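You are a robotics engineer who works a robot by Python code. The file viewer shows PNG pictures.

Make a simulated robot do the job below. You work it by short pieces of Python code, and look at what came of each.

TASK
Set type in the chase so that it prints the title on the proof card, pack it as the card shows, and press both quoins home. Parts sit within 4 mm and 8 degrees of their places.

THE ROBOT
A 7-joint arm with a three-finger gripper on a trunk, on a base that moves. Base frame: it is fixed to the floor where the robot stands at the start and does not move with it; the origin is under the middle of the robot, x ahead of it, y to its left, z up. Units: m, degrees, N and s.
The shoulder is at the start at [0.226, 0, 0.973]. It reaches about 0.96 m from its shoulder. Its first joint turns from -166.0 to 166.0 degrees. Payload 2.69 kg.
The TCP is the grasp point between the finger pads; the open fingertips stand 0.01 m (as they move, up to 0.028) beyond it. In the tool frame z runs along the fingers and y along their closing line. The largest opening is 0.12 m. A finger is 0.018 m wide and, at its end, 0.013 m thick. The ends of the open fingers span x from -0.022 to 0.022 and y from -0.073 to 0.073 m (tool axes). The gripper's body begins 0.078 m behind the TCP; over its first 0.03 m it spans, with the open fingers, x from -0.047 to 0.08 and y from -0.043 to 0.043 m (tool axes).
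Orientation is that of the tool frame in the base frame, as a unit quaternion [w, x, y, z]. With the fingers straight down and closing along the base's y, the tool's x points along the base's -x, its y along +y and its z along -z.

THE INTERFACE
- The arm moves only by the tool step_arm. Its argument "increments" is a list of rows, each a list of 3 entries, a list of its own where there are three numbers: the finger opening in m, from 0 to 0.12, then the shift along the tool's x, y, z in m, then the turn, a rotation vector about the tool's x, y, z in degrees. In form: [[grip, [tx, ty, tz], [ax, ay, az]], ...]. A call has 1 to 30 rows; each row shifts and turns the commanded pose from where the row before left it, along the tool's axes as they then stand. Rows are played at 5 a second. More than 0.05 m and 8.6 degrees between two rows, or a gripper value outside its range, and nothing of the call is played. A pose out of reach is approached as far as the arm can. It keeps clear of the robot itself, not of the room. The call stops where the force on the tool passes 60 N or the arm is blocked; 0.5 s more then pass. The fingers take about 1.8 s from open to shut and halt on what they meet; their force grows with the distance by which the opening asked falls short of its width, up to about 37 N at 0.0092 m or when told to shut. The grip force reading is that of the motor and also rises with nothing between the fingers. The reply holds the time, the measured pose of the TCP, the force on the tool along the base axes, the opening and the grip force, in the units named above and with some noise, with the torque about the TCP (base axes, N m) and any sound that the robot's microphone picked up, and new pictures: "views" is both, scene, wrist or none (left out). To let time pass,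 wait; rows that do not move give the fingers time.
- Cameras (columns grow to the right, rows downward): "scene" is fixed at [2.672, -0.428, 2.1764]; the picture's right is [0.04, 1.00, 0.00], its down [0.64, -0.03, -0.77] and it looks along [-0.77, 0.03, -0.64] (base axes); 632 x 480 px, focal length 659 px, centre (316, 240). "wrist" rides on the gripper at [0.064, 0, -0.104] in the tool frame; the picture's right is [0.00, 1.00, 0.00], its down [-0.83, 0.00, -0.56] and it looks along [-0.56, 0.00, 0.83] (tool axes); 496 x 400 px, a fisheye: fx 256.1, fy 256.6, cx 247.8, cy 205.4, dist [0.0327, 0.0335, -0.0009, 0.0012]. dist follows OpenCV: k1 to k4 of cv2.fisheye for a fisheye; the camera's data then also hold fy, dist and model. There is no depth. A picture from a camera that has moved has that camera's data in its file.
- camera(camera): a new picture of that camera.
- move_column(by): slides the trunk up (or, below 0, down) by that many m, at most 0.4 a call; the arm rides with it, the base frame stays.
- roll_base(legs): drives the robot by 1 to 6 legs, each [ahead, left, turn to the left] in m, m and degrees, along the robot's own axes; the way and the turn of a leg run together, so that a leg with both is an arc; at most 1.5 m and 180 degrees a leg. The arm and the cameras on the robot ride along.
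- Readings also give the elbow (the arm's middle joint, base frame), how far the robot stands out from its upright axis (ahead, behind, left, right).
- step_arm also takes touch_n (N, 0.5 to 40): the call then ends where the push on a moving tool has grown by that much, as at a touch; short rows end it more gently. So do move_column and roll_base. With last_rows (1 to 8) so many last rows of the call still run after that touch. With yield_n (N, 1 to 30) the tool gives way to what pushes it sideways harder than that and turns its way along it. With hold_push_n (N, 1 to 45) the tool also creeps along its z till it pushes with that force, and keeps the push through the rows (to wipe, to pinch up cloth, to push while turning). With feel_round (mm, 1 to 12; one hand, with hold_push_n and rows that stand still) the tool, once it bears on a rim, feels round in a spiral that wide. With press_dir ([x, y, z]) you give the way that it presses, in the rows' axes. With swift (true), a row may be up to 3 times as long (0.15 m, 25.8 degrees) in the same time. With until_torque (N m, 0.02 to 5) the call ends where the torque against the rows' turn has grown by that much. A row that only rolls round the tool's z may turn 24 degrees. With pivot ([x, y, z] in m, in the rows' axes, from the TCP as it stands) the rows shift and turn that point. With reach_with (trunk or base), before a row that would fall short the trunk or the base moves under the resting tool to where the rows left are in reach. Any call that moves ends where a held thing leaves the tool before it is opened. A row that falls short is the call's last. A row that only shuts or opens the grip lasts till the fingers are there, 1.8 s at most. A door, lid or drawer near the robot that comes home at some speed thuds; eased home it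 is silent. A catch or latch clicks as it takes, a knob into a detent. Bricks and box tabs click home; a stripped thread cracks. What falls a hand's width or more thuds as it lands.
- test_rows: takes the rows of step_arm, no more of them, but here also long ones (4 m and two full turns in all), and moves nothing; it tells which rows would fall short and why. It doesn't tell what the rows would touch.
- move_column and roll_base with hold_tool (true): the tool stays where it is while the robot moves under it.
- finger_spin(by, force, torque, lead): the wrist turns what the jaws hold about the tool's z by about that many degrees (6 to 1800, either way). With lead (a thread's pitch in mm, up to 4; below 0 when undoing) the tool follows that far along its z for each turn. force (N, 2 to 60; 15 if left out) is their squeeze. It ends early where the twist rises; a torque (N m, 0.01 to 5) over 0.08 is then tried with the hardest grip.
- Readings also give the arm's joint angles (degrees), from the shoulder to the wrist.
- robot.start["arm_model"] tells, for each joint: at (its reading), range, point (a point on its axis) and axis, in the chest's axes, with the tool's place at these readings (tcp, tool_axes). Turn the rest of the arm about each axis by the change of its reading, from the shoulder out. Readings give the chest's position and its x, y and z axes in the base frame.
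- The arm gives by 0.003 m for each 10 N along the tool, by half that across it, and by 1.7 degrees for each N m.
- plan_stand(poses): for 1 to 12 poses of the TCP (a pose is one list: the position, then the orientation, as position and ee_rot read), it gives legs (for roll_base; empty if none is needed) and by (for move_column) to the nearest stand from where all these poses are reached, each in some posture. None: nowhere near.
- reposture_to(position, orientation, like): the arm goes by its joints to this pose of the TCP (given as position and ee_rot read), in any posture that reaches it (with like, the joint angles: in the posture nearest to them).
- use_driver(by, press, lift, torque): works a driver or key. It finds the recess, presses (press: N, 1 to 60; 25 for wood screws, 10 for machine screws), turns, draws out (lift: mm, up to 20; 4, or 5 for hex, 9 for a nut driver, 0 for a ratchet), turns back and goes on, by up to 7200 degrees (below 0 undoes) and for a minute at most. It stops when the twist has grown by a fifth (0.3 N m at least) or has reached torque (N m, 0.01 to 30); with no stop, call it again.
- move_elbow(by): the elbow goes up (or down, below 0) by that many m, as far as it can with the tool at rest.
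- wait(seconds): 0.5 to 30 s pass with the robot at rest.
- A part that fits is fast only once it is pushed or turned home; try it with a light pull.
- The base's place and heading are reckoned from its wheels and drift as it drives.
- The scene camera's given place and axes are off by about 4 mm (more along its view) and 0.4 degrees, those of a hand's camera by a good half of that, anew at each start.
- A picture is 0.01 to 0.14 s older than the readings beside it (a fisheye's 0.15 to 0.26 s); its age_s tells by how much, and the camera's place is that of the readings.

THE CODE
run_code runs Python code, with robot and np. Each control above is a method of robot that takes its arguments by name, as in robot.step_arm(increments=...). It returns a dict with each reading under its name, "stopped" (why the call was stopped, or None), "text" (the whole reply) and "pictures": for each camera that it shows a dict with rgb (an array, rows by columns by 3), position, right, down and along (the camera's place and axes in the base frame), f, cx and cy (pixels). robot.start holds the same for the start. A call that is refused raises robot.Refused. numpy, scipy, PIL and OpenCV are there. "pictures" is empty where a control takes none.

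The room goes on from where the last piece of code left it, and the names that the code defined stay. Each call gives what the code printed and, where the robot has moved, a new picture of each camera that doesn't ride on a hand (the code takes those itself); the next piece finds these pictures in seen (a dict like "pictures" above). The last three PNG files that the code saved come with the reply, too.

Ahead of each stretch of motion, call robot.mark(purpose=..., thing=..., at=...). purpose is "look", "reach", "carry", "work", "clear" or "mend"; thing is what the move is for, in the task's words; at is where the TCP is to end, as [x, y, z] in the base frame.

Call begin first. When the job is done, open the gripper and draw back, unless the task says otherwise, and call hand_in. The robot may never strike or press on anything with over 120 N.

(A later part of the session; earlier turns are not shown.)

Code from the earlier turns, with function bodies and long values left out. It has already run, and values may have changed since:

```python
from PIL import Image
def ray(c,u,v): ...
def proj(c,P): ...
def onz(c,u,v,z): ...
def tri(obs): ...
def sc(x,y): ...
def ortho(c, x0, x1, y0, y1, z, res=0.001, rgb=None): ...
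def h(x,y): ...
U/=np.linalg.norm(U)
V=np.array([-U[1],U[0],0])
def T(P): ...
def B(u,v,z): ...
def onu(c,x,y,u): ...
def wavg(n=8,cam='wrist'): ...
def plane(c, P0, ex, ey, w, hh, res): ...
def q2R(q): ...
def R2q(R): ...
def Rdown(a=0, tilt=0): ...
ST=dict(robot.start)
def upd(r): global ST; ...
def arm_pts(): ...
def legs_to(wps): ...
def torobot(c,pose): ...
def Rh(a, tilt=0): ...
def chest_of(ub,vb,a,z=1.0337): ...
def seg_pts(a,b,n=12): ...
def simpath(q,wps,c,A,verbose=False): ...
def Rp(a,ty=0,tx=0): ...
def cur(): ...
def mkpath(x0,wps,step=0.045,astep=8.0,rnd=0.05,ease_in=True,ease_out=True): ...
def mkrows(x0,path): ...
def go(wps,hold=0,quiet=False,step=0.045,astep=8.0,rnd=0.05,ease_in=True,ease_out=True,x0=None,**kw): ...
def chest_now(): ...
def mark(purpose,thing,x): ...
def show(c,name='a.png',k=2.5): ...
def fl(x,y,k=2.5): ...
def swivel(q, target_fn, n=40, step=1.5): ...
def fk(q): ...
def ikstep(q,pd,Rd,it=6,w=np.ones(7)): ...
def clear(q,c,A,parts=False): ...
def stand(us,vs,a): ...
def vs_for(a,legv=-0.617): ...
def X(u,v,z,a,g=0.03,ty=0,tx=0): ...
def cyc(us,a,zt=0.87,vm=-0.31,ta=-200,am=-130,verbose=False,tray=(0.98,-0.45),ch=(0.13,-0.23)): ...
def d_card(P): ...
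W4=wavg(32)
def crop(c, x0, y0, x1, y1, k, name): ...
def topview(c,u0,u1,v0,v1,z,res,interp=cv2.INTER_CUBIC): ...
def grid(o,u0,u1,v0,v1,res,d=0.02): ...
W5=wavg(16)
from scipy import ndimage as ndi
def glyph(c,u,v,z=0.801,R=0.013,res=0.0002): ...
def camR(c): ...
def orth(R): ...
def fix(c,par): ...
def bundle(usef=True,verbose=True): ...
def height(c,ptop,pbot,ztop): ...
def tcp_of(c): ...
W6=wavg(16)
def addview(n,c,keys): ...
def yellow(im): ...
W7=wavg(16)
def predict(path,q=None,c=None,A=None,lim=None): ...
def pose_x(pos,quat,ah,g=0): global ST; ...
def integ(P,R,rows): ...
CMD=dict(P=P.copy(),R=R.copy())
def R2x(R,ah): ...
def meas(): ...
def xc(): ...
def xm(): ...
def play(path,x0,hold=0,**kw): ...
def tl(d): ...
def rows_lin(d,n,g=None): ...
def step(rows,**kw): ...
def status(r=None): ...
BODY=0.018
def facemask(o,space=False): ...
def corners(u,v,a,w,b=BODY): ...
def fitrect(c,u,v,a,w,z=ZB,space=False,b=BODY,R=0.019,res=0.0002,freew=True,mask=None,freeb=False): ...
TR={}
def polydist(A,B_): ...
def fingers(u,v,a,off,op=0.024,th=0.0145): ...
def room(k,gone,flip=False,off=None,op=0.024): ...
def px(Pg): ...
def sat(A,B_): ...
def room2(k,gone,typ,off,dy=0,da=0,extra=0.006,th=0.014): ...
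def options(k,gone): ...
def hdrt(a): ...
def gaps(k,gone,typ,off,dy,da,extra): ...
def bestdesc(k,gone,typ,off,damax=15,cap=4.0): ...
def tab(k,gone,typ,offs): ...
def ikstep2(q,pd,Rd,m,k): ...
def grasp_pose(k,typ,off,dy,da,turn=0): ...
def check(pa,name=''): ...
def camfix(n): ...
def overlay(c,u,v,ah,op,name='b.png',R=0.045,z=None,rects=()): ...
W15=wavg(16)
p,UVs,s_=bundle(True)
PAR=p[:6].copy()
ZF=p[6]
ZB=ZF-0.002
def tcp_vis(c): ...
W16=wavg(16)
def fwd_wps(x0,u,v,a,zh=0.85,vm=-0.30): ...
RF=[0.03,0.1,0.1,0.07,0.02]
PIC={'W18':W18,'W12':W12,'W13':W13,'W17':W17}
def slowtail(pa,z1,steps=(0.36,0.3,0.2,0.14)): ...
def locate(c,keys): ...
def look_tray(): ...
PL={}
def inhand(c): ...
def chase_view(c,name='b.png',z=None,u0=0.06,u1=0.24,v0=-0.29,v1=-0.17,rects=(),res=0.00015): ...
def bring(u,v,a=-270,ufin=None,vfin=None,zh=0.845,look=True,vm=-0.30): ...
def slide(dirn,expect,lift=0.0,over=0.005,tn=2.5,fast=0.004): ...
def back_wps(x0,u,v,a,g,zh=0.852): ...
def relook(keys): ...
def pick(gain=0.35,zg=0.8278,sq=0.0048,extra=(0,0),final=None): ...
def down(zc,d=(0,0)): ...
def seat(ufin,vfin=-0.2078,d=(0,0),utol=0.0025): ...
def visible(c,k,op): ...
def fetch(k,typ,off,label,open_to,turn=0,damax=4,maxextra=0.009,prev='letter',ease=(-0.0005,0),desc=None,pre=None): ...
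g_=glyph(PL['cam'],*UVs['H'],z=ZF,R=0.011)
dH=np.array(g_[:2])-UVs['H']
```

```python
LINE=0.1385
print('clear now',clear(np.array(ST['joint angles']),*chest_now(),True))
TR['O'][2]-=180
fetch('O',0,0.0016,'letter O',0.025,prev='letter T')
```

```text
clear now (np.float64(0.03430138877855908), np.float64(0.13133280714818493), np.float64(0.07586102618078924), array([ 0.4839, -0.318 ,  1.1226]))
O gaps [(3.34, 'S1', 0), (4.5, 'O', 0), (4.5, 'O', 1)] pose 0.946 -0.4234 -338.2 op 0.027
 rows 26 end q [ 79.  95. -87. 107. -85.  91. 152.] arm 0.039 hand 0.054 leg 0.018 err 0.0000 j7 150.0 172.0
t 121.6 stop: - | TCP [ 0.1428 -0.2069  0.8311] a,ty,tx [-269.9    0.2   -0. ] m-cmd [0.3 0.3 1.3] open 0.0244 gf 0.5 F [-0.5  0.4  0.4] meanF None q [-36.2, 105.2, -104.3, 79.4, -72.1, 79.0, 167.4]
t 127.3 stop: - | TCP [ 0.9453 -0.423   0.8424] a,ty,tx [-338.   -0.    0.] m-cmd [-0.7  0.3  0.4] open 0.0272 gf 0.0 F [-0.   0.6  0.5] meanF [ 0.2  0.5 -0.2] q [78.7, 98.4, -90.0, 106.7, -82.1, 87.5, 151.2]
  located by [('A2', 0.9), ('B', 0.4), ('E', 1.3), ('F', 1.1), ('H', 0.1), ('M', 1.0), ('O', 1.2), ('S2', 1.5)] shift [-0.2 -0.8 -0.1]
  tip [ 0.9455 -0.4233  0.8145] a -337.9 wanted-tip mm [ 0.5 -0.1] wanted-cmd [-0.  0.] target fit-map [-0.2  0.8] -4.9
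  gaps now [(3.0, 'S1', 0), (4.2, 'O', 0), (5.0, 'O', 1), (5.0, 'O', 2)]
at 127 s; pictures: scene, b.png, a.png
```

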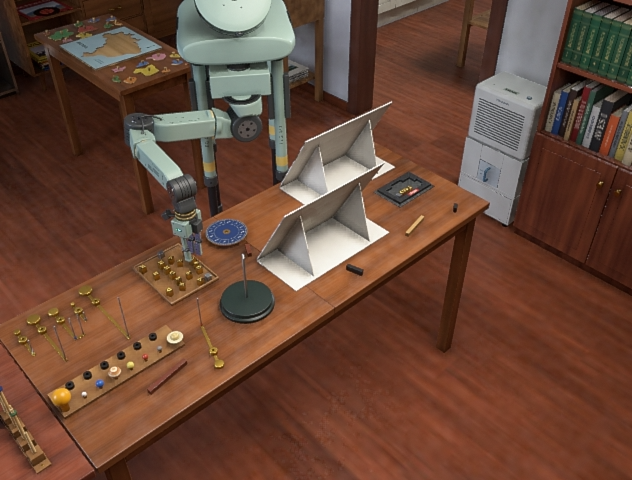

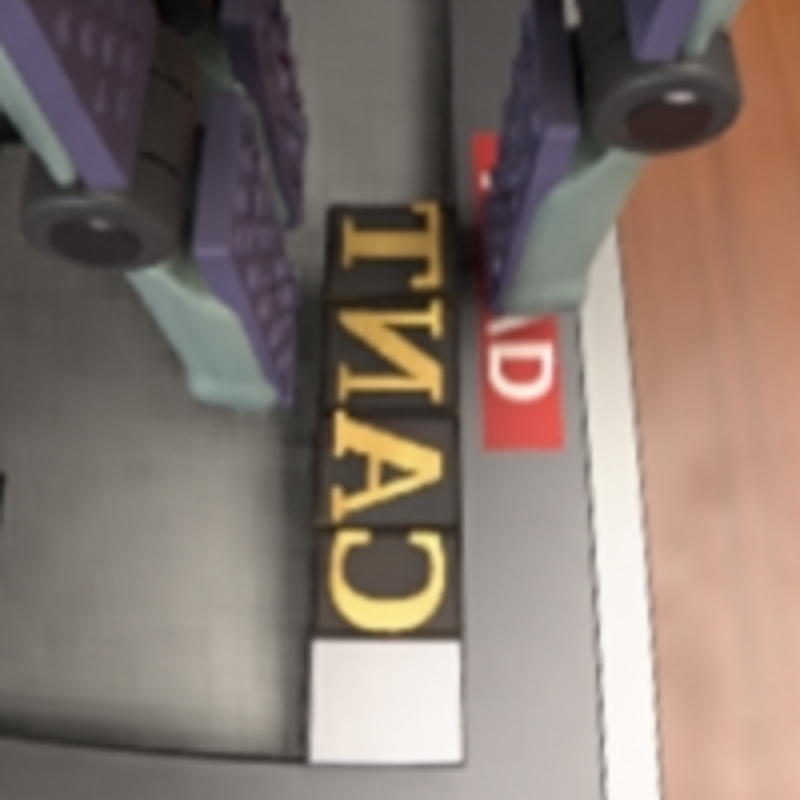

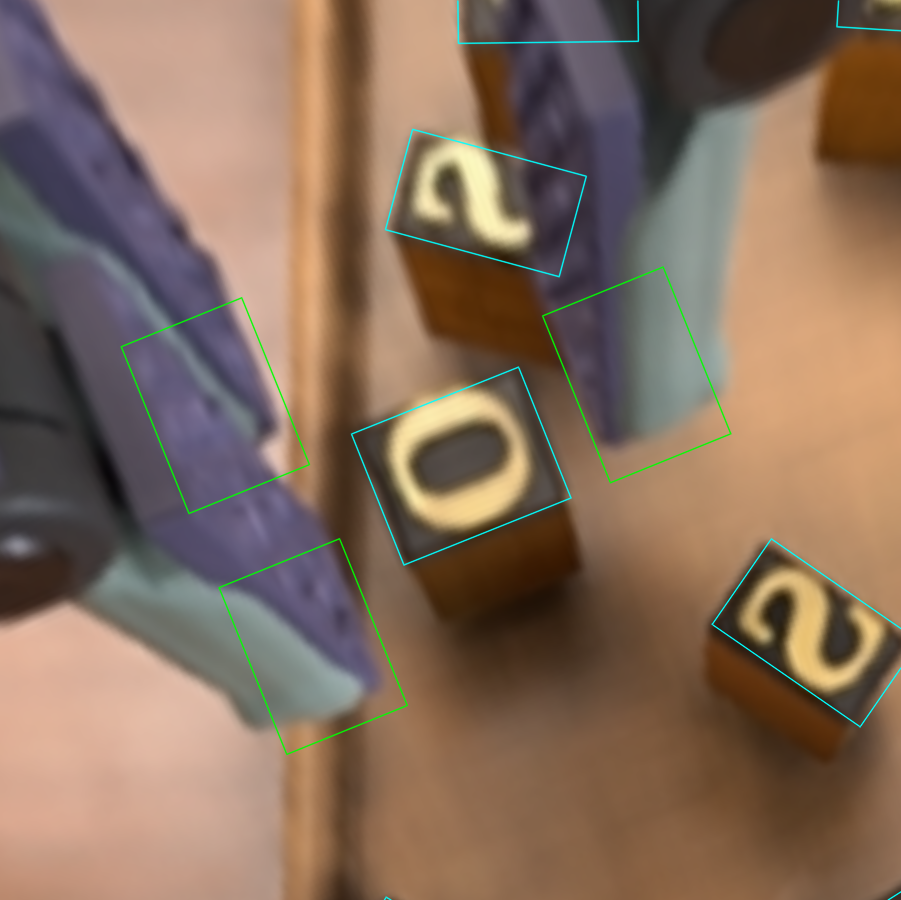

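```python
pick()
def place_row1(vfin=-0.2078):
    global LINE
    xr=PL['xr']+0.0003; w=TR[PL['k']][3]
    if not(0.0165<ST['opening']<0.0192 and 0.007<xr<0.0145): print('CHECK GRIP'); return
    uf=LINE-max(xr,0.009)-0.0005
    Image.open('b.png').save('c.png')
    if bring(uf-0.0036,vfin-0.004,ufin=uf,vfin=vfin,look=False):
        if seat(uf,vfin): LINE=CMD['P'][0]+max(xr,0.009)+0.0005-w-0.0002; print('LINE',LINE)
        c=wavg(12); PIC['seated_'+PL['k']]=c; chase_view(c,'a.png'); print('arm clear',round(clear(np.array(ST['joint angles']),*chest_now(),True)[0],3))
place_row1()
```

```text
t 129.3 stop: - | TCP [ 0.9467 -0.4234  0.827 ] a,ty,tx [-338.    -0.1    0.1] m-cmd [ 0.6  0.  -0.8] open 0.0272 gf 0.1 F [ 0.6 -0.7  0.5] meanF None q [78.7, 96.1, -91.0, 107.0, -84.5, 87.2, 151.4]
t 130.3 stop: - | TCP [ 0.9468 -0.4235  0.8265] a,ty,tx [-338.    -0.1    0.1] m-cmd [ 0.7 -0.1 -1.3] open 0.018 gf 16.2 F [-0.2 -1.2  0.4] meanF [-0.4 -0.   0. ] q [78.7, 96.2, -91.0, 107.0, -84.5, 87.2, 151.4]
  near face at x = 7.9 mm
 rows 28 end q [ -39.  104. -104.   77.  -73.   80.  167.] arm 0.026 hand 0.052 leg 0.018 err 0.0000 j7 147.0 172.0
t 135.8 stop: - | TCP [ 0.1262 -0.2119  0.8452] a,ty,tx [-270.1   -0.1    0.1] m-cmd [ 0.8 -0.1  0.2] open 0.018 gf 16.8 F [-0.2 -0.4  0.3] meanF None q [-38.8, 106.0, -103.9, 76.9, -71.2, 80.6, 167.7]
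t 137.7 stop: stopped in row 7: the force on the tool changed by as much a | TCP [ 0.1265 -0.2117  0.8276] a,ty,tx [-270.1   -0.1    0.1] m-cmd [1.1 0.1 0. ] open 0.018 gf 17.0 F [ 0.2 -0.1 -0.7] meanF None q [-39.0, 104.8, -104.9, 77.3, -72.1, 79.3, 168.1]
t 139.4 stop: stopped in row 6: the force on the tool changed by as much a | TCP [ 0.1294 -0.2127  0.8284] a,ty,tx [-270.1   -0.     0.2] m-cmd [ 0.  -0.9  0.7] open 0.018 gf 16.7 F [-2.   0.3 -0.8] meanF None q [-38.4, 104.9, -104.8, 78.0, -72.1, 79.1, 168.3]
   u off by 0.4 mm
t 141.2 stop: stopped in row 6: the force on the tool changed by as much a | TCP [ 0.1283 -0.2073  0.828 ] a,ty,tx [-270.1   -0.1    0. ] m-cmd [-1.1  0.   0.3] open 0.018 gf 16.6 F [ 0.3 -1.3 -0.9] meanF None q [-38.8, 104.7, -104.9, 76.7, -72.1, 79.4, 167.4]
   v off by 0.5 mm
LINE 0.12462538795615694
arm clear 0.027
at 141 s; pictures: scene, b.png, c.png, a.png
```

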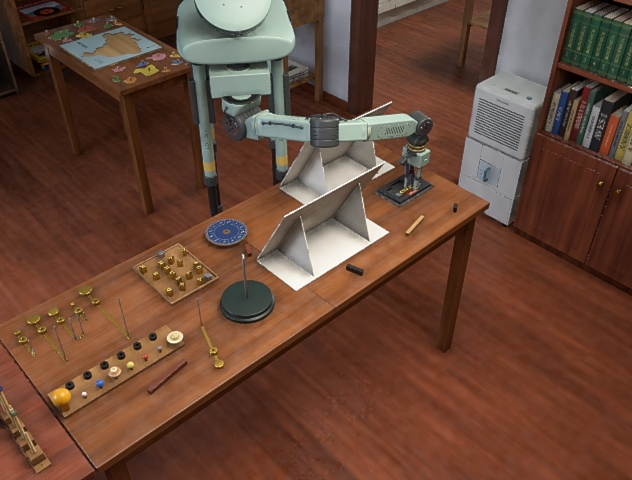

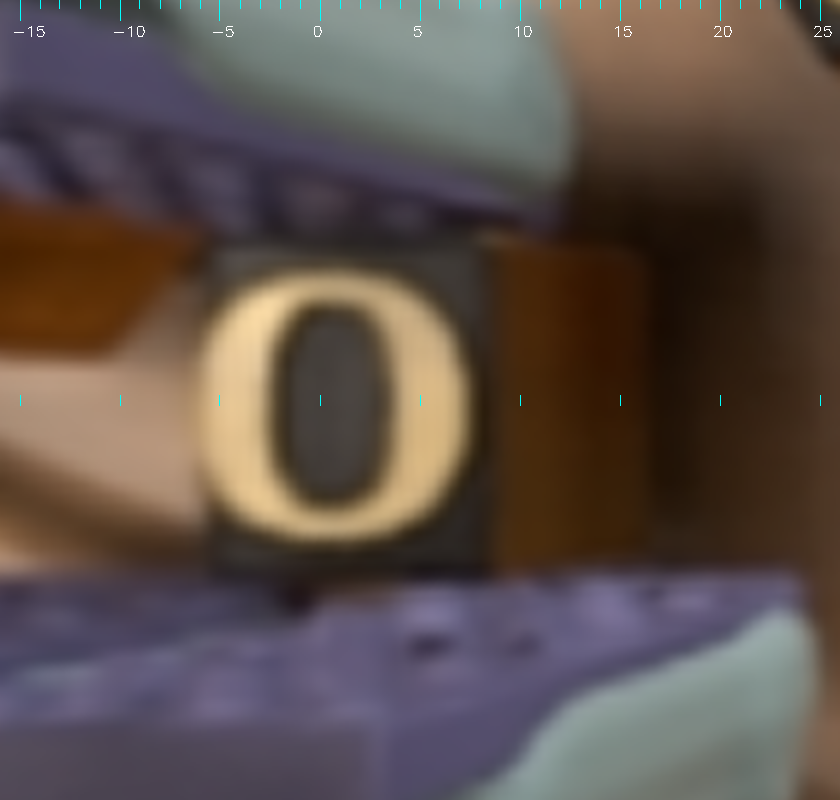

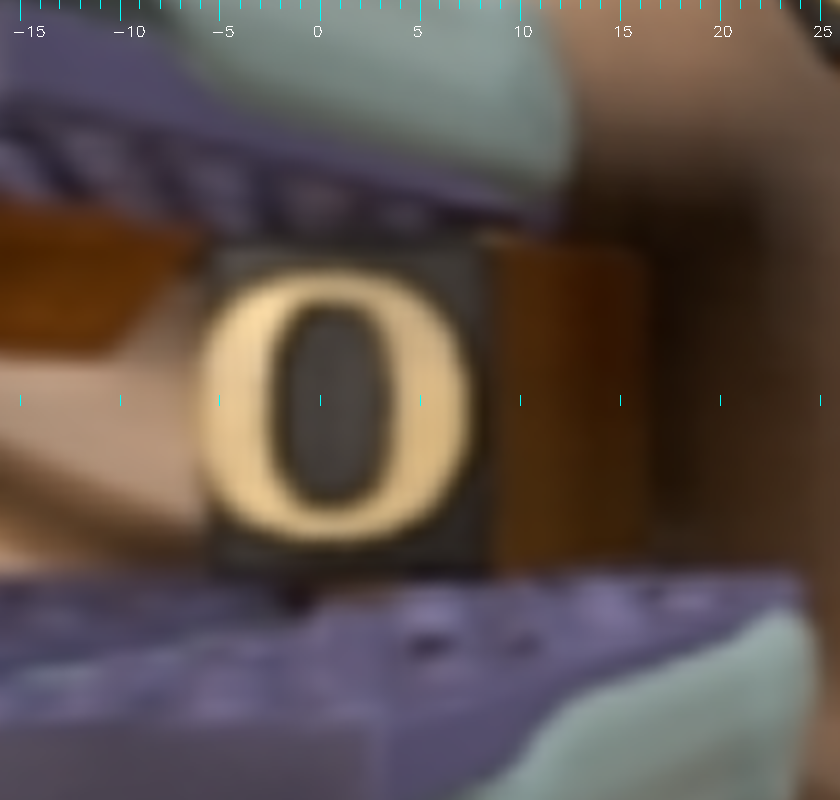

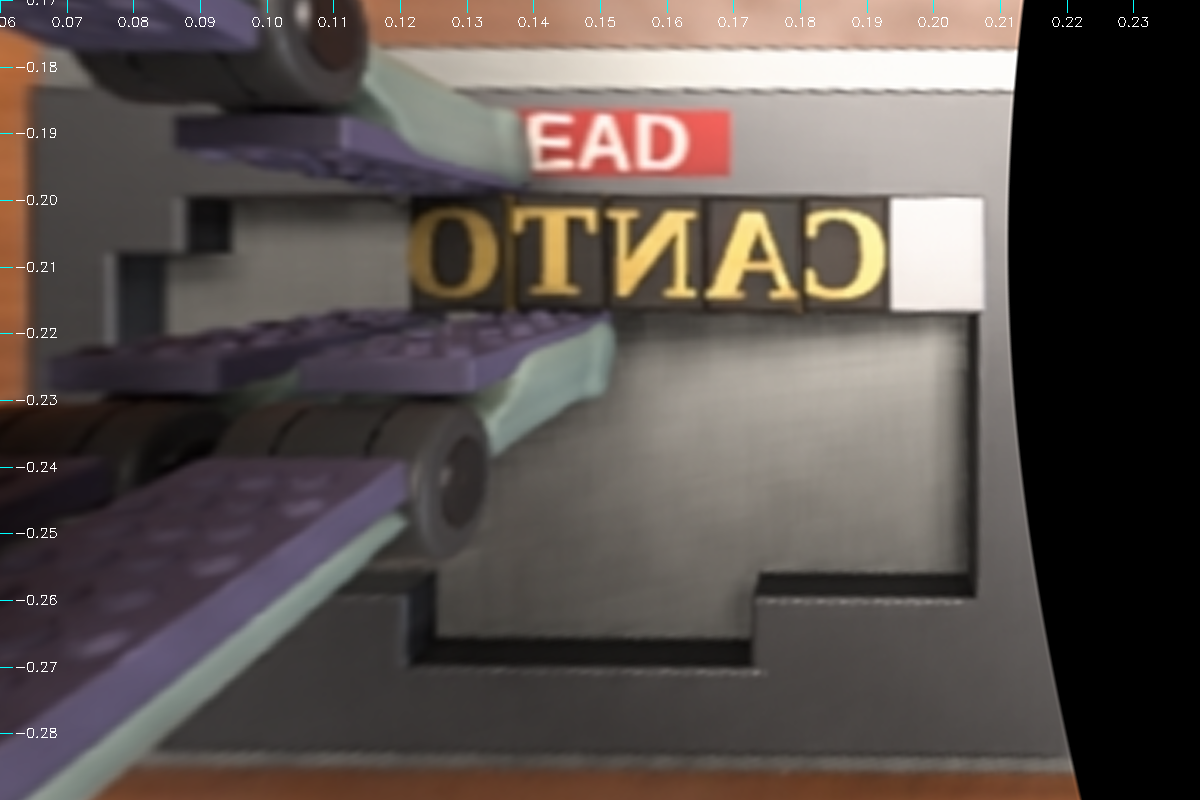

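```python
LINE=0.1242
def unm(c,k,res=0.00005):
    cf=fix(c,PAR); u,v,a,w=TR[k]; g_=glyph(cf,u,v,z=ZF,R=0.009); u,v=g_[:2]; hd,rt=hdrt(a)
    ex=-(rt[0]*U+rt[1]*V); ey_=-(hd[0]*U+hd[1]*V)
    return plane(cf,B(u,v,ZF)-0.007*ex-0.010*ey_,ex,ey_,0.014,0.020,res)[:400,:280]
t1=[unm(W16,'S1'),unm(W15,'S1'),unm(W7,'S2'),unm(PIC['tray_O'],'S2')]
Image.fromarray(np.vstack([np.hstack(t1),np.hstack([t[::-1,::-1] for t in t1])])).save('a.png')
for t in t1:
    y=yellow(t)>0.5; ys,xs=np.nonzero(y); y0,y1=ys.min(),ys.max(); m=(y0+y1)//2
    print('top width',np.ptp(xs[ys<y0+0.38*(y1-y0)])*0.05,'bottom width',np.ptp(xs[ys>y1-0.38*(y1-y0)])*0.05)
q=np.array([79,96,-91,107,-84.5,87,151.]); c_,A_=chest_now()
for zt,ao,uu in[(0.945,0,0.10),(0.91,0,0.10),(0.945,-6,0.10),(0.91,-6,0.10),(0.91,-10,0.10)]:
    x0=np.array(X(0.946,-0.423,0.828,-338))
    wp=[X(0.946,-0.423,0.88,-338),X(0.70,-0.335,min(zt,0.93),-290),X(0.52,-0.305,zt,-277),X(0.29,-0.295,zt,-270+ao),X(uu+0.03,-0.225,0.865,-270+ao),X(uu,-0.212,0.845,-270),X(uu,-0.212,0.828,-270)]
    o=predict(mkpath(x0,wp,rnd=0.06),q); print(zt,ao,o[-1,:7].round(),o[:,-4:].min(0).round(3),o[:,-1].max().round(4))
```

```text
top width 7.800000000000001 bottom width 8.700000000000001
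top width 7.75 bottom width 8.450000000000001
top width 7.75 bottom width 8.700000000000001
top width 7.550000000000001 bottom width 8.8
0.945 0 [ -44.  104. -106.   72.  -71.   80.  167.] [0.019 0.052 0.018 0.   ] 0.0002
0.91 0 [ -44.  105. -107.   72.  -70.   79.  167.] [0.022 0.04  0.018 0.   ] 0.0002
0.945 -6 [ -45.  109. -113.   72.  -64.   75.  165.] [0.037 0.052 0.018 0.   ] 0.0103
0.91 -6 [ -45.  109. -114.   72.  -63.   75.  165.] [0.038 0.04  0.018 0.   ] 0.0116
0.91 -10 [ -46.  111. -117.   72.  -60.   73.  164.] [0.046 0.034 0.018 0.   ] 0.0153
at 141 s; pictures: a.png
```

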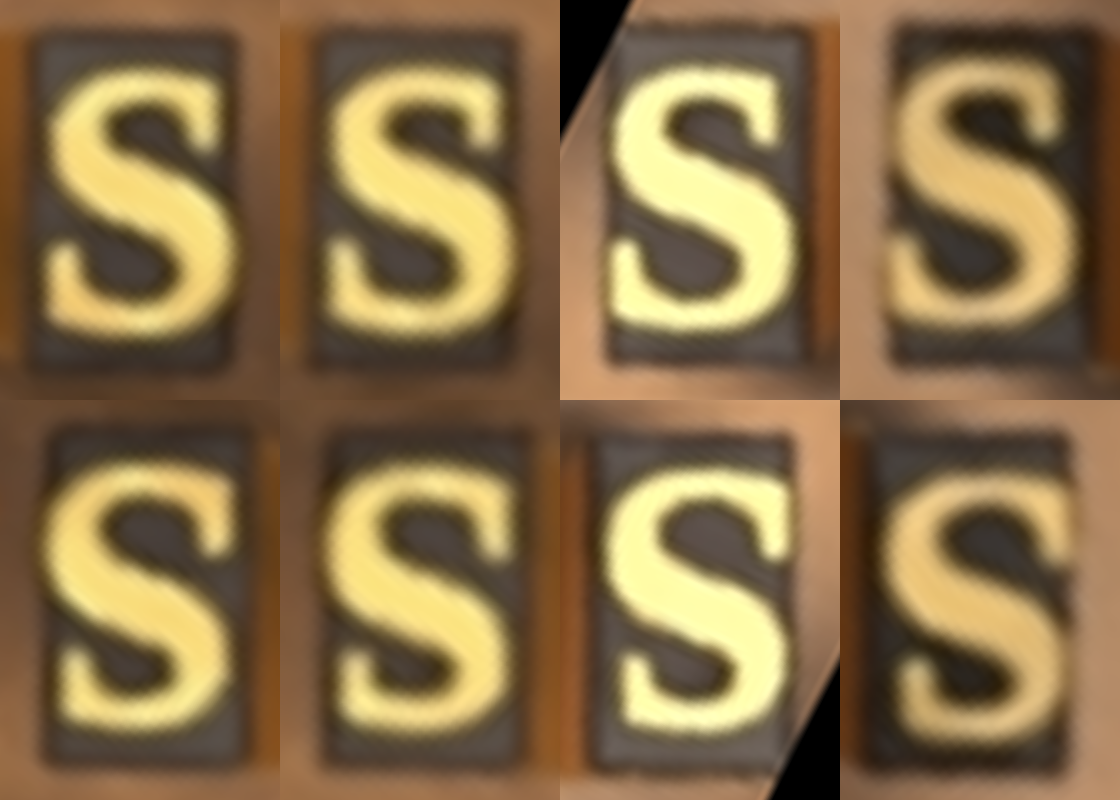

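```python
for zt,ao,uu in[(0.935,-4,0.10),(0.935,-7,0.10),(0.935,-9,0.10),(0.935,-7,0.115)]:
    x0=np.array(X(0.946,-0.423,0.828,-338))
    wp=[X(0.946,-0.423,0.88,-338),X(0.70,-0.335,min(zt,0.93),-290),X(0.52,-0.305,zt,-277),X(0.29,-0.295,zt,-269),X(uu+0.025,-0.222,0.87,-270+ao),X(uu,-0.212,0.855,-270+ao),X(uu,-0.212,0.845,-270),X(uu,-0.212,0.828,-270)]
    o=predict(mkpath(x0,wp,rnd=0.06),q); print(zt,ao,o[-1,:7].round(),o[:,-4:].min(0).round(3),o[:,-1].max().round(4))
TR['S1'][3]=TR['S2'][3]=0.0103
fetch('S1',0,0.0052,'letter S',0.025,prev='letter O')
```

```text
0.935 -4 [ -44.  107. -110.   72.  -68.   78.  166.] [0.028 0.05  0.018 0.   ] 0.0002
0.935 -7 [ -46.  109. -114.   72.  -63.   75.  165.] [0.039 0.05  0.018 0.   ] 0.0002
0.935 -9 [ -46.  111. -117.   72.  -61.   73.  164.] [0.045 0.051 0.018 0.   ] 0.0002
0.935 -7 [ -43.  110. -113.   75.  -64.   74.  165.] [0.042 0.05  0.018 0.   ] 0.0002
S1 gaps [(3.5, 'U', 1), (4.5, 'S1', 0), (4.5, 'S1', 1)] pose 0.9477 -0.4036 -195.1 op 0.027
 rows 26 end q [ 75.  86. -81. 104. -92. 100.  10.] arm 0.033 hand 0.054 leg 0.027 err 0.0000 j7 10.0 167.0
t 142.5 stop: - | TCP [ 0.1272 -0.2069  0.8293] a,ty,tx [-270.2   -0.1    0. ] m-cmd [-1.7  0.4  1.5] open 0.0245 gf 0.0 F [-0.4 -0.3 -0.1] meanF None q [-39.0, 104.6, -104.9, 76.5, -72.0, 79.5, 167.4]
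t 148.3 stop: - | TCP [ 0.9462 -0.4041  0.8413] a,ty,tx [-195.4   -0.2    0.1] m-cmd [-1.4 -0.6 -0.7] open 0.027 gf 0.1 F [0.1 0.7 0.4] meanF [0.1 0.2 0.1] q [75.6, 92.3, -85.7, 104.5, -86.6, 93.4, 9.7]
  located by [('D', 0.3), ('F', 0.5), ('H', 0.5), ('P', 0.3), ('R1', 0.4), ('S1', 0.8), ('U', 0.5)] shift [ 0.6 -1.2  0. ]
  tip [ 0.9452 -0.4056  0.8133] a -195.0 wanted-tip mm [2.5 2. ] wanted-cmd [-0.  0.] target fit-map [ 0.1 -0.3] 0.9
  gaps now [(2.6, 'S1', 1), (5.5, 'U', 1), (6.4, 'S1', 0), (6.7, 'S1', 2)]
at 148 s; pictures: scene, b.png, a.png
```

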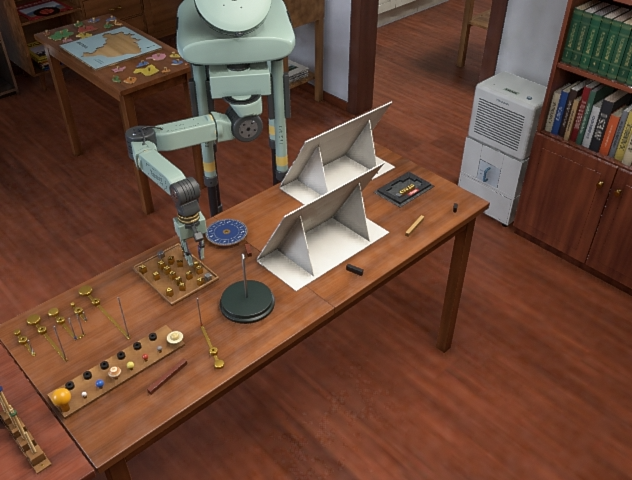

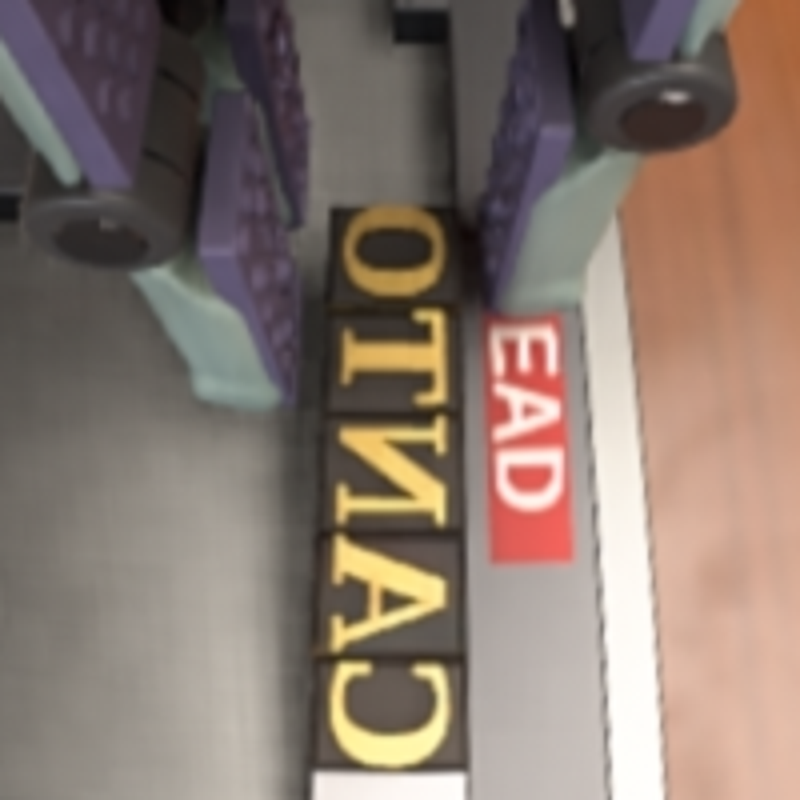

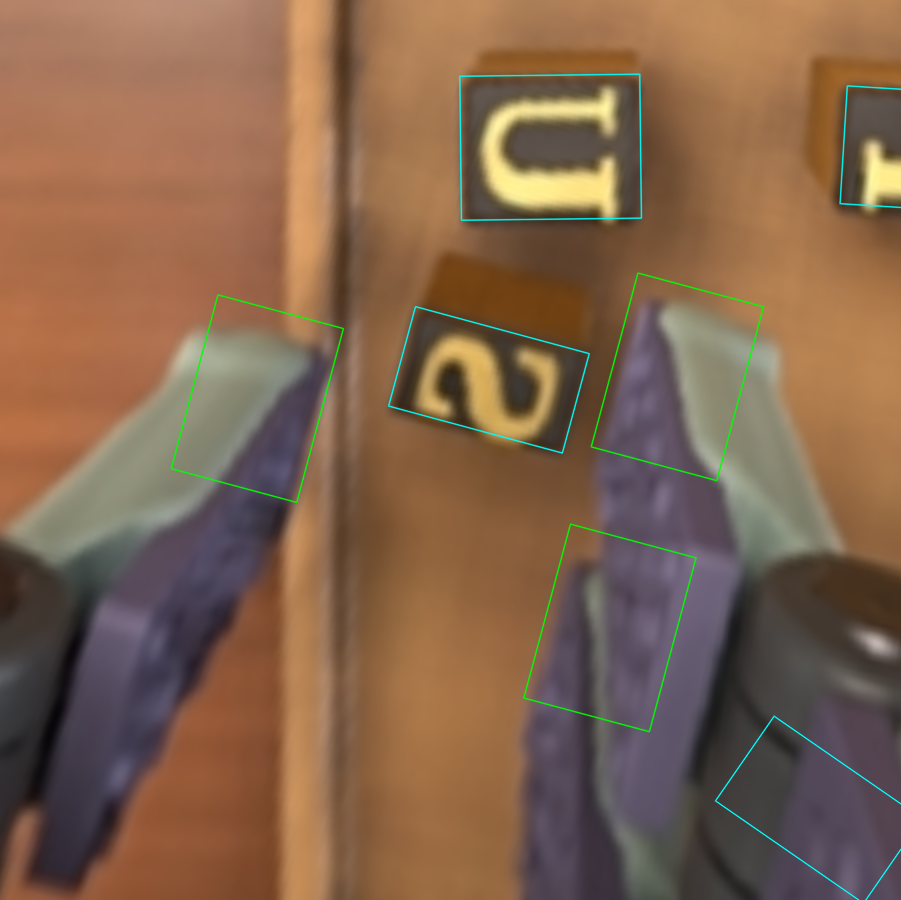

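```python
pick(gain=0.5)
```

```text
t 150.1 stop: - | TCP [ 0.9481 -0.404   0.828 ] a,ty,tx [-195.3   -0.2    0.1] m-cmd [-0.9 -1.5  0.2] open 0.027 gf 0.0 F [-0.1 -0.4 -0.4] meanF None q [75.4, 91.4, -87.0, 104.4, -87.8, 92.5, 9.6]
t 151.1 stop: - | TCP [ 0.948 -0.404  0.828] a,ty,tx [-195.3   -0.2    0.1] m-cmd [-0.9 -1.5  0.2] open 0.0181 gf 16.7 F [ 0.5 -0.7 -0.5] meanF [-0.1 -0.3  0.2] q [75.4, 91.4, -87.0, 104.3, -87.8, 92.4, 9.6]
  near face at x = 11.2 mm
at 151 s; pictures: scene, a.png, b.png
```

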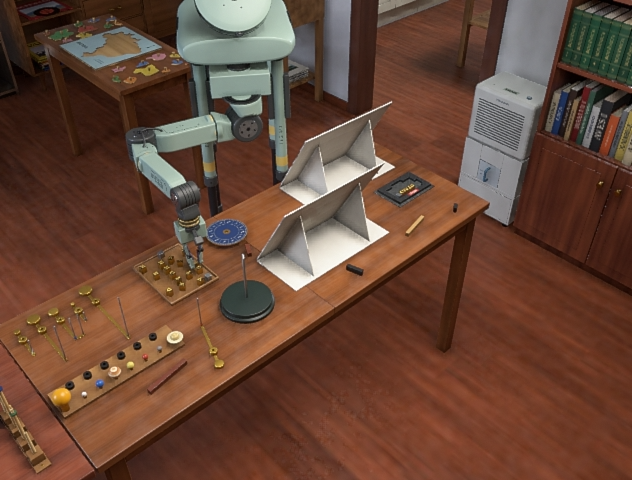

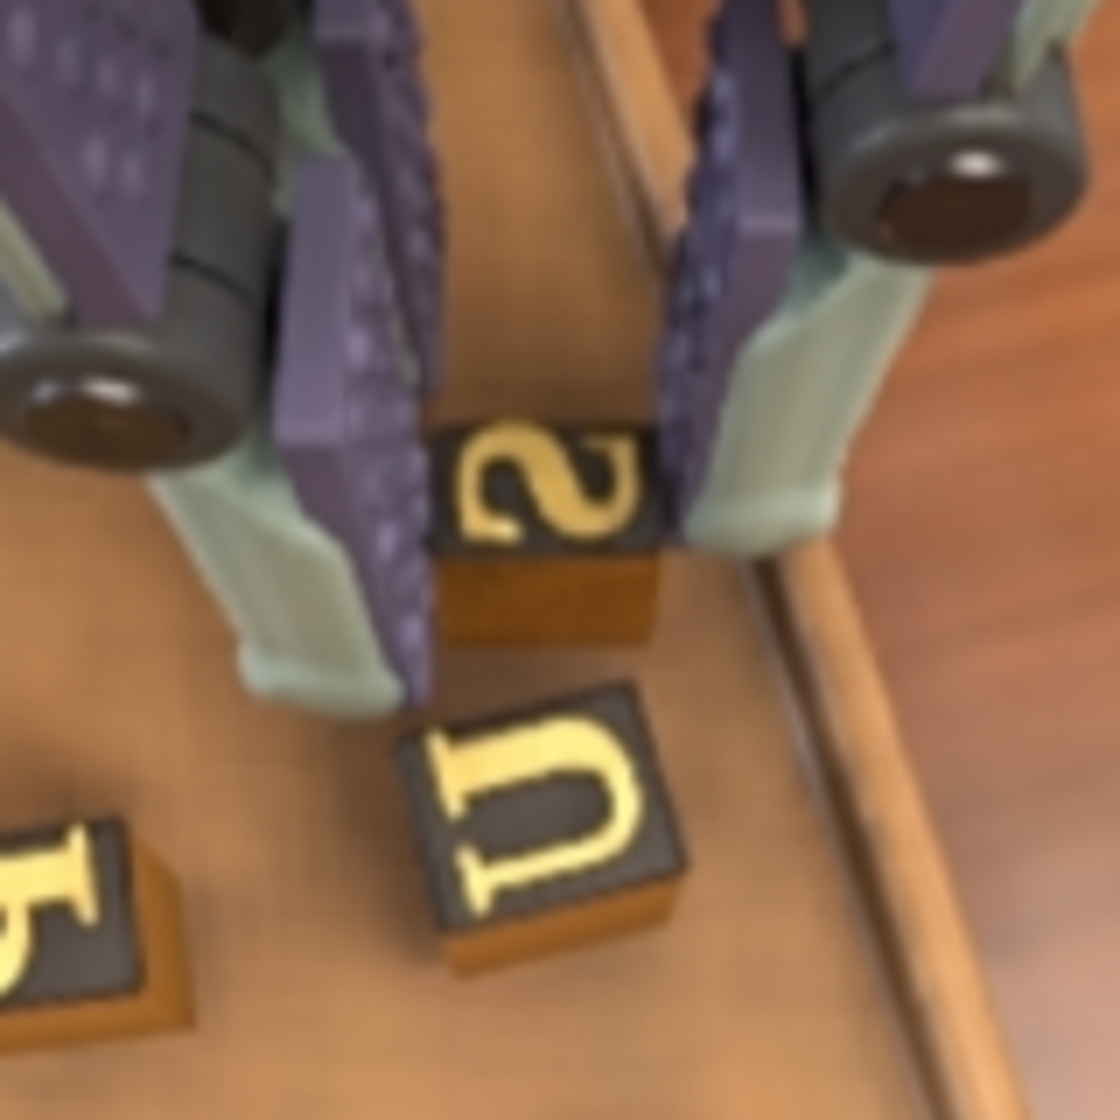

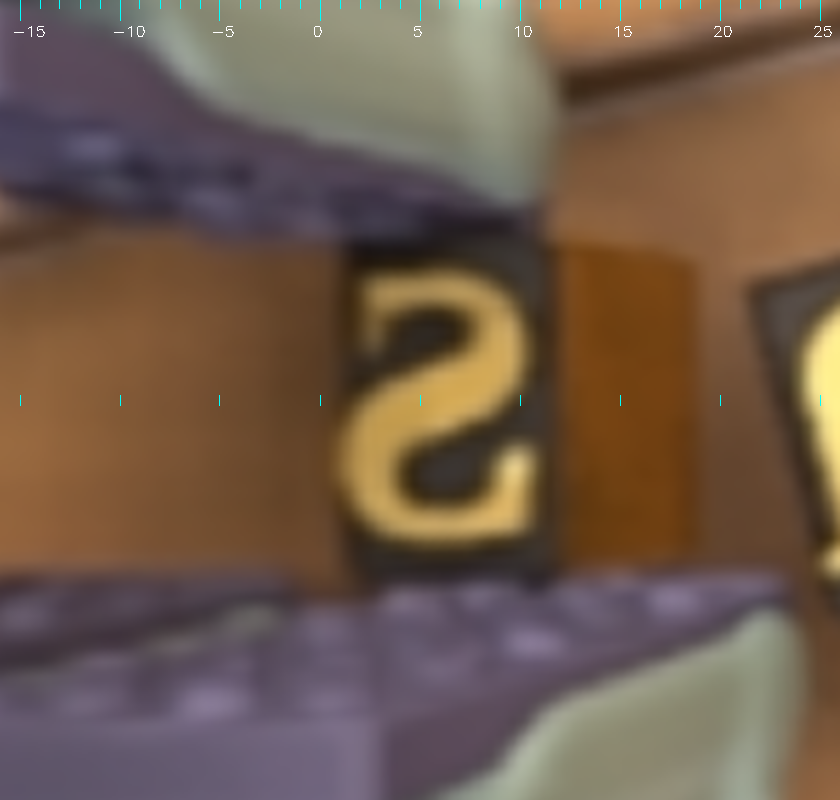

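```python
PL['xr']=0.0116
def bring(u,v,a=-270,ufin=None,vfin=None,zh=0.845,look=True,vm=-0.305,ao=None):
    x0=xc(); g=x0[6]; a0=x0[3]
    if ao is None: ao=-7 if (a==-270 and u<0.135) else 0
    wp=[X(x0[0],x0[1],0.88,a0,g),X(0.70,-0.335,0.93,a+np.clip((a0-a)*0.3,-25,35),g),X(0.52,vm,0.938,a+np.clip((a0-a)*0.1,-7,10),g),X(0.29,vm+0.012,0.938,a+1,g),X(u+0.012,v-0.006,zh+0.028,a+ao,g),X(u,v,zh+0.013,a+ao,g)]
    pa=slowtail(mkpath(x0,wp,rnd=RF),zh,(0.42,0.34,0.24)); pa[-3:,3]=a+ao*np.array([0.55,0.2,0])
    ok=check(np.vstack([pa,X(u,v,0.828,a),X(u if ufin is None else ufin,v if vfin is None else vfin,0.828,a)]))
    if not ok: print('NOT OK'); return False
    mark('carry',PL['label'],X(u if ufin is None else ufin,v if vfin is None else vfin,0.8285,0)); r=play(pa,x0,hold=1); status(r)
    if look:
        c=wavg(12); PIC['over_'+PL['k']]=c; show(c,'a.png',2); xr=PL['xr']+0.0004; w=TR[PL['k']][3]
        chase_view(c,rects=[(u+xr-w/2,v,0,w)] if a==-270 else ())
    return r['stopped'] is None
def place_row1(vfin=-0.2078,gap=0.0042):
    global LINE
    xr=PL['xr']+0.0003; w=TR[PL['k']][3]
    if not(0.0165<ST['opening']<0.0192 and 0.007<xr<0.0145): print('CHECK GRIP'); return
    uf=LINE-max(xr,0.009)-0.0005
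    if bring(uf-gap,vfin-0.004,ufin=uf,vfin=vfin,look=False):
        if seat(uf,vfin): LINE=CMD['P'][0]+max(xr,0.009)+0.0005-w-0.0002; print('LINE',LINE)
        c=wavg(12); PIC['seated_'+PL['k']]=c; chase_view(c,'a.png'); print('arm clear',round(clear(np.array(ST['joint angles']),*chest_now(),True)[0],3))
place_row1()
```

```text
rows 28 end q [ -44.  109. -113.   73.  -64.   75.  165.] arm 0.038 hand 0.050 leg 0.026 err 0.0001 j7 9.0 172.0
t 156.6 stop: - | TCP [ 0.1069 -0.2109  0.8453] a,ty,tx [-269.9   -0.1   -0. ] m-cmd [-0.7  0.9  0.3] open 0.0181 gf 16.8 F [-0.6 -0.4 -0.9] meanF None q [-43.9, 110.1, -111.7, 72.8, -63.8, 76.7, 164.9]
t 158.6 stop: stopped in row 8: the force on the tool changed by as much a | TCP [ 0.1084 -0.2108  0.8292] a,ty,tx [-270.    -0.     0.1] m-cmd [0.8 1.  0. ] open 0.0181 gf 17.2 F [ 0.2 -0.1  0.2] meanF None q [-43.9, 109.0, -112.5, 73.3, -64.7, 75.3, 165.3]
t 160.4 stop: stopped in row 6: the force on the tool changed by as much a | TCP [ 0.112  -0.2121  0.8291] a,ty,tx [-270.   -0.    0.] m-cmd [ 0.  -0.3 -0.3] open 0.0181 gf 17.3 F [-1.7 -0.5 -0.2] meanF None q [-43.1, 109.2, -112.4, 74.4, -64.7, 75.0, 165.6]
   u off by 0.2 mm
t 162.2 stop: stopped in row 6: the force on the tool changed by as much a | TCP [ 0.1109 -0.2069  0.8289] a,ty,tx [-270.   -0.   -0.] m-cmd [-1.2  0.  -0.4] open 0.0181 gf 17.1 F [ 0.6 -0.8  0.3] meanF None q [-43.4, 108.9, -112.5, 73.2, -64.6, 75.4, 164.8]
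   v off by 0.9 mm
LINE 0.11393500051985332
arm clear 0.037
at 162 s; pictures: scene, a.png
```

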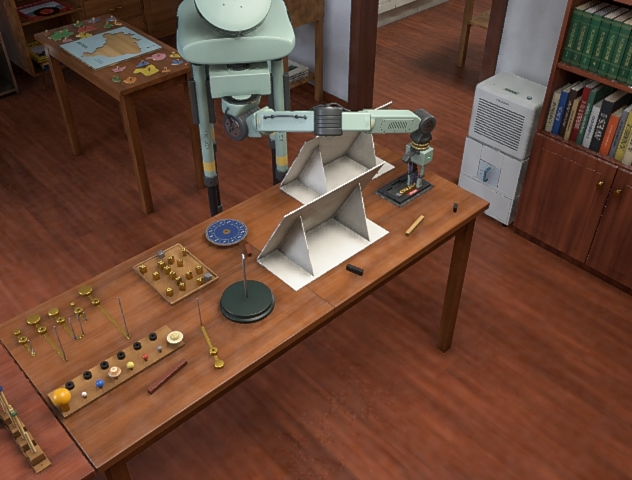

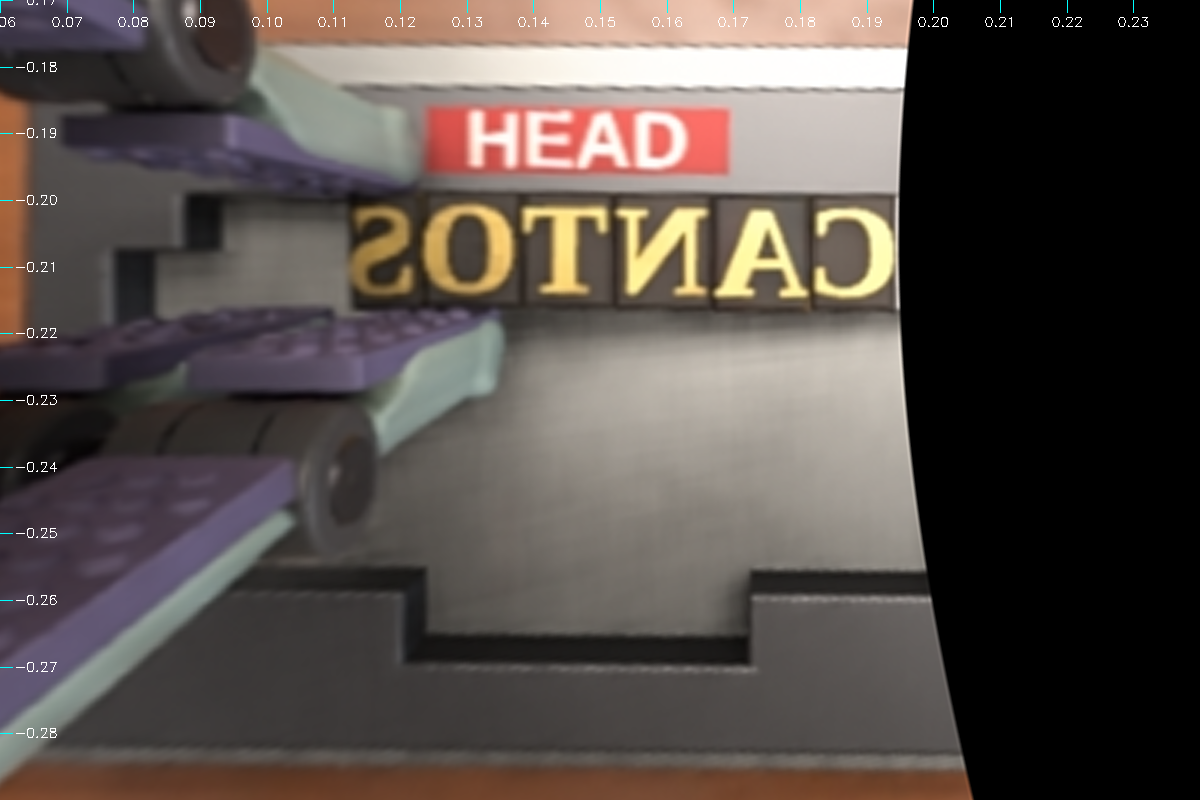

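```python
def edges(c,u,v,a,w,z,b=BODY,name=None):
    # sub-pixel edges of a grey top by the steepest change in blue
    hd,rt=hdrt(a); ex=rt[0]*U+rt[1]*V; ey_=-(hd[0]*U+hd[1]*V); res=0.00005; R=0.014
    o=plane(c,B(u,v,z)-R*ex-R*ey_,ex,ey_,2*R,2*R,res).astype(float); n=o.shape[0]//2; bl=o[...,2]
    out=[]
    for pr,half in[(bl[n-110:n+110].mean(0),w/2),(bl[:,n-90:n+90].mean(1),b/2)]:
        e=[]
        for sg in(-1,1):
            i=int(n+sg*half/res); seg=pr[i-40:i+40]; d=np.abs(np.gradient(ndi.gaussian_filter1d(seg,3)))**2; e.append((i-40+(d*np.arange(80)).sum()/d.sum()-n)*res*1e3)
        out.append(e)
    return np.round([out[0][1]-out[0][0],out[1][1]-out[1][0]],2),o.astype(np.uint8)[::2,::2][:280,:280]
tiles=[]
for nm,c,k,t in[('W4',W4,'sC',(0.9503,-0.5085,-101)),('W5',W5,'sC',(0.9503,-0.5085,-101)),('W6',W6,'sC',(0.9503,-0.5085,-101)),('W4',W4,'sB',TR['sB'][:3]),('A3',PIC['tray_A3'],'sB',TR['sB'][:3]),('hA3',PIC['held_A3'],'sB',TR['sB'][:3]),('N',PIC['tray_N'],'sB',TR['sB'][:3]),('W4',W4,'sA',TR['sA'][:3]),('S1',PIC['tray_S1'],'sA',TR['sA'][:3]),('hS1',PIC['held_S1'],'sA',TR['sA'][:3])]:
    cf=fix(c,PAR); out,_=fitrect(cf,*t,0.0148,z=ZB,space=True,freew=False); e,o=edges(cf,*out[:3],0.0148,ZB); print(k,nm,np.round(out[:3],4),e,'w at body 18: %.2f'%(e[0]-e[1]+18)); tiles.append(o)
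Image.fromarray(np.vstack([np.hstack(tiles[:5]),np.hstack(tiles[5:])])).save('a.png')
```

```text
sC W4 [   0.9508   -0.5097 -100.5481] [14.79 18.11] w at body 18: 14.68
sC W5 [   0.9503   -0.5075 -101.1575] [14.46 17.77] w at body 18: 14.69
sC W6 [   0.9501   -0.508  -101.3651] [14.45 17.71] w at body 18: 14.74
sB W4 [  1.0015  -0.5198 -82.1695] [14.8  18.11] w at body 18: 14.69
sB A3 [  1.0022  -0.5198 -81.8942] [14.63 17.59] w at body 18: 15.04
sB hA3 [  1.0006  -0.5189 -81.4111] [14.6  17.36] w at body 18: 15.24
sB N [  1.0023  -0.5203 -81.787 ] [13.87 17.  ] w at body 18: 14.87
sA W4 [ 0.9549 -0.3316  1.0396] [14.86 17.62] w at body 18: 15.24
sA S1 [ 0.9541 -0.3295  1.2159] [14.32 17.27] w at body 18: 15.05
sA hS1 [ 0.9549 -0.3307  1.377 ] [14.33 17.17] w at body 18: 15.16
at 162 s; pictures: a.png
```

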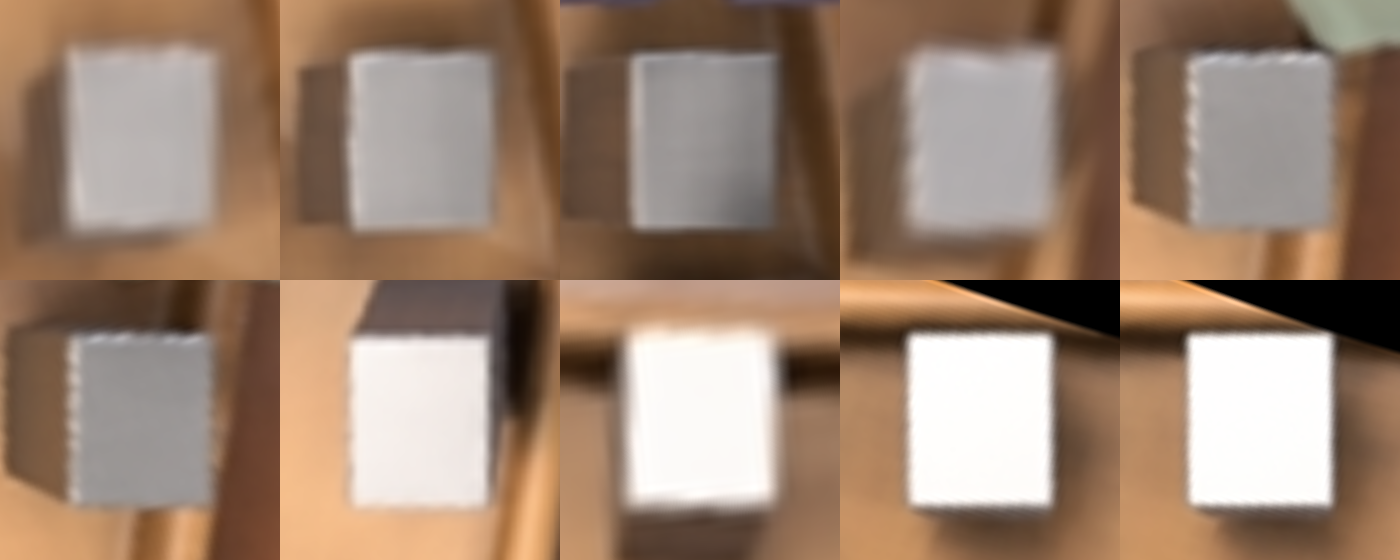

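```python
TR['sA'][:]=[0.9544,-0.3307,1.2,0.0148]; TR['sB'][:]=[1.0015,-0.5197,-82,0.0148]
fetch('sA',0,0.0017,'space',0.025,prev='letter S')
```

```text
sA gaps [(4.5, 'sA', 0), (4.5, 'sA', 1), (4.5, 'sA', 2)] pose 0.9527 -0.3307 -268.8 op 0.027
 rows 27 end q [ 64.  90. -84.  94. -90.  96.  84.] arm 0.044 hand 0.054 leg 0.048 err 0.0000 j7 84.0 172.0
t 162.9 stop: - | TCP [ 0.111  -0.2067  0.829 ] a,ty,tx [-270.   -0.   -0.] m-cmd [-0.6  0.2 -0.4] open 0.0253 gf 0.0 F [-1.6  0.1  0.1] meanF None q [-43.4, 108.9, -112.5, 73.2, -64.6, 75.4, 164.8]
t 168.8 stop: - | TCP [ 0.9539 -0.3336  0.8424] a,ty,tx [-268.9    0.     0.1] m-cmd [ 1.2 -2.9  0.4] open 0.0259 gf 0.0 F [-0.6 -0.7 -0.1] meanF [ 0.1  0.6 -0.1] q [64.3, 92.0, -85.9, 94.1, -87.7, 93.9, 84.2]
  located by [('A1', 0.1), ('F', 0.2), ('H', 1.2), ('P', 0.5), ('S2', 0.6)] shift [-2.8 -1.   0.1]
  tip [ 0.9513 -0.3348  0.8143] a -268.8 wanted-tip mm [1.4 4.1] wanted-cmd [-0.  0.] target fit-map [ 0.4 -0.3] 3.3
  gaps now [(-0.1, 'sA', 0), (7.3, 'U', 2), (7.4, 'U', 1), (8.0, 'sA', 1)]
at 169 s; pictures: scene, b.png, a.png
```

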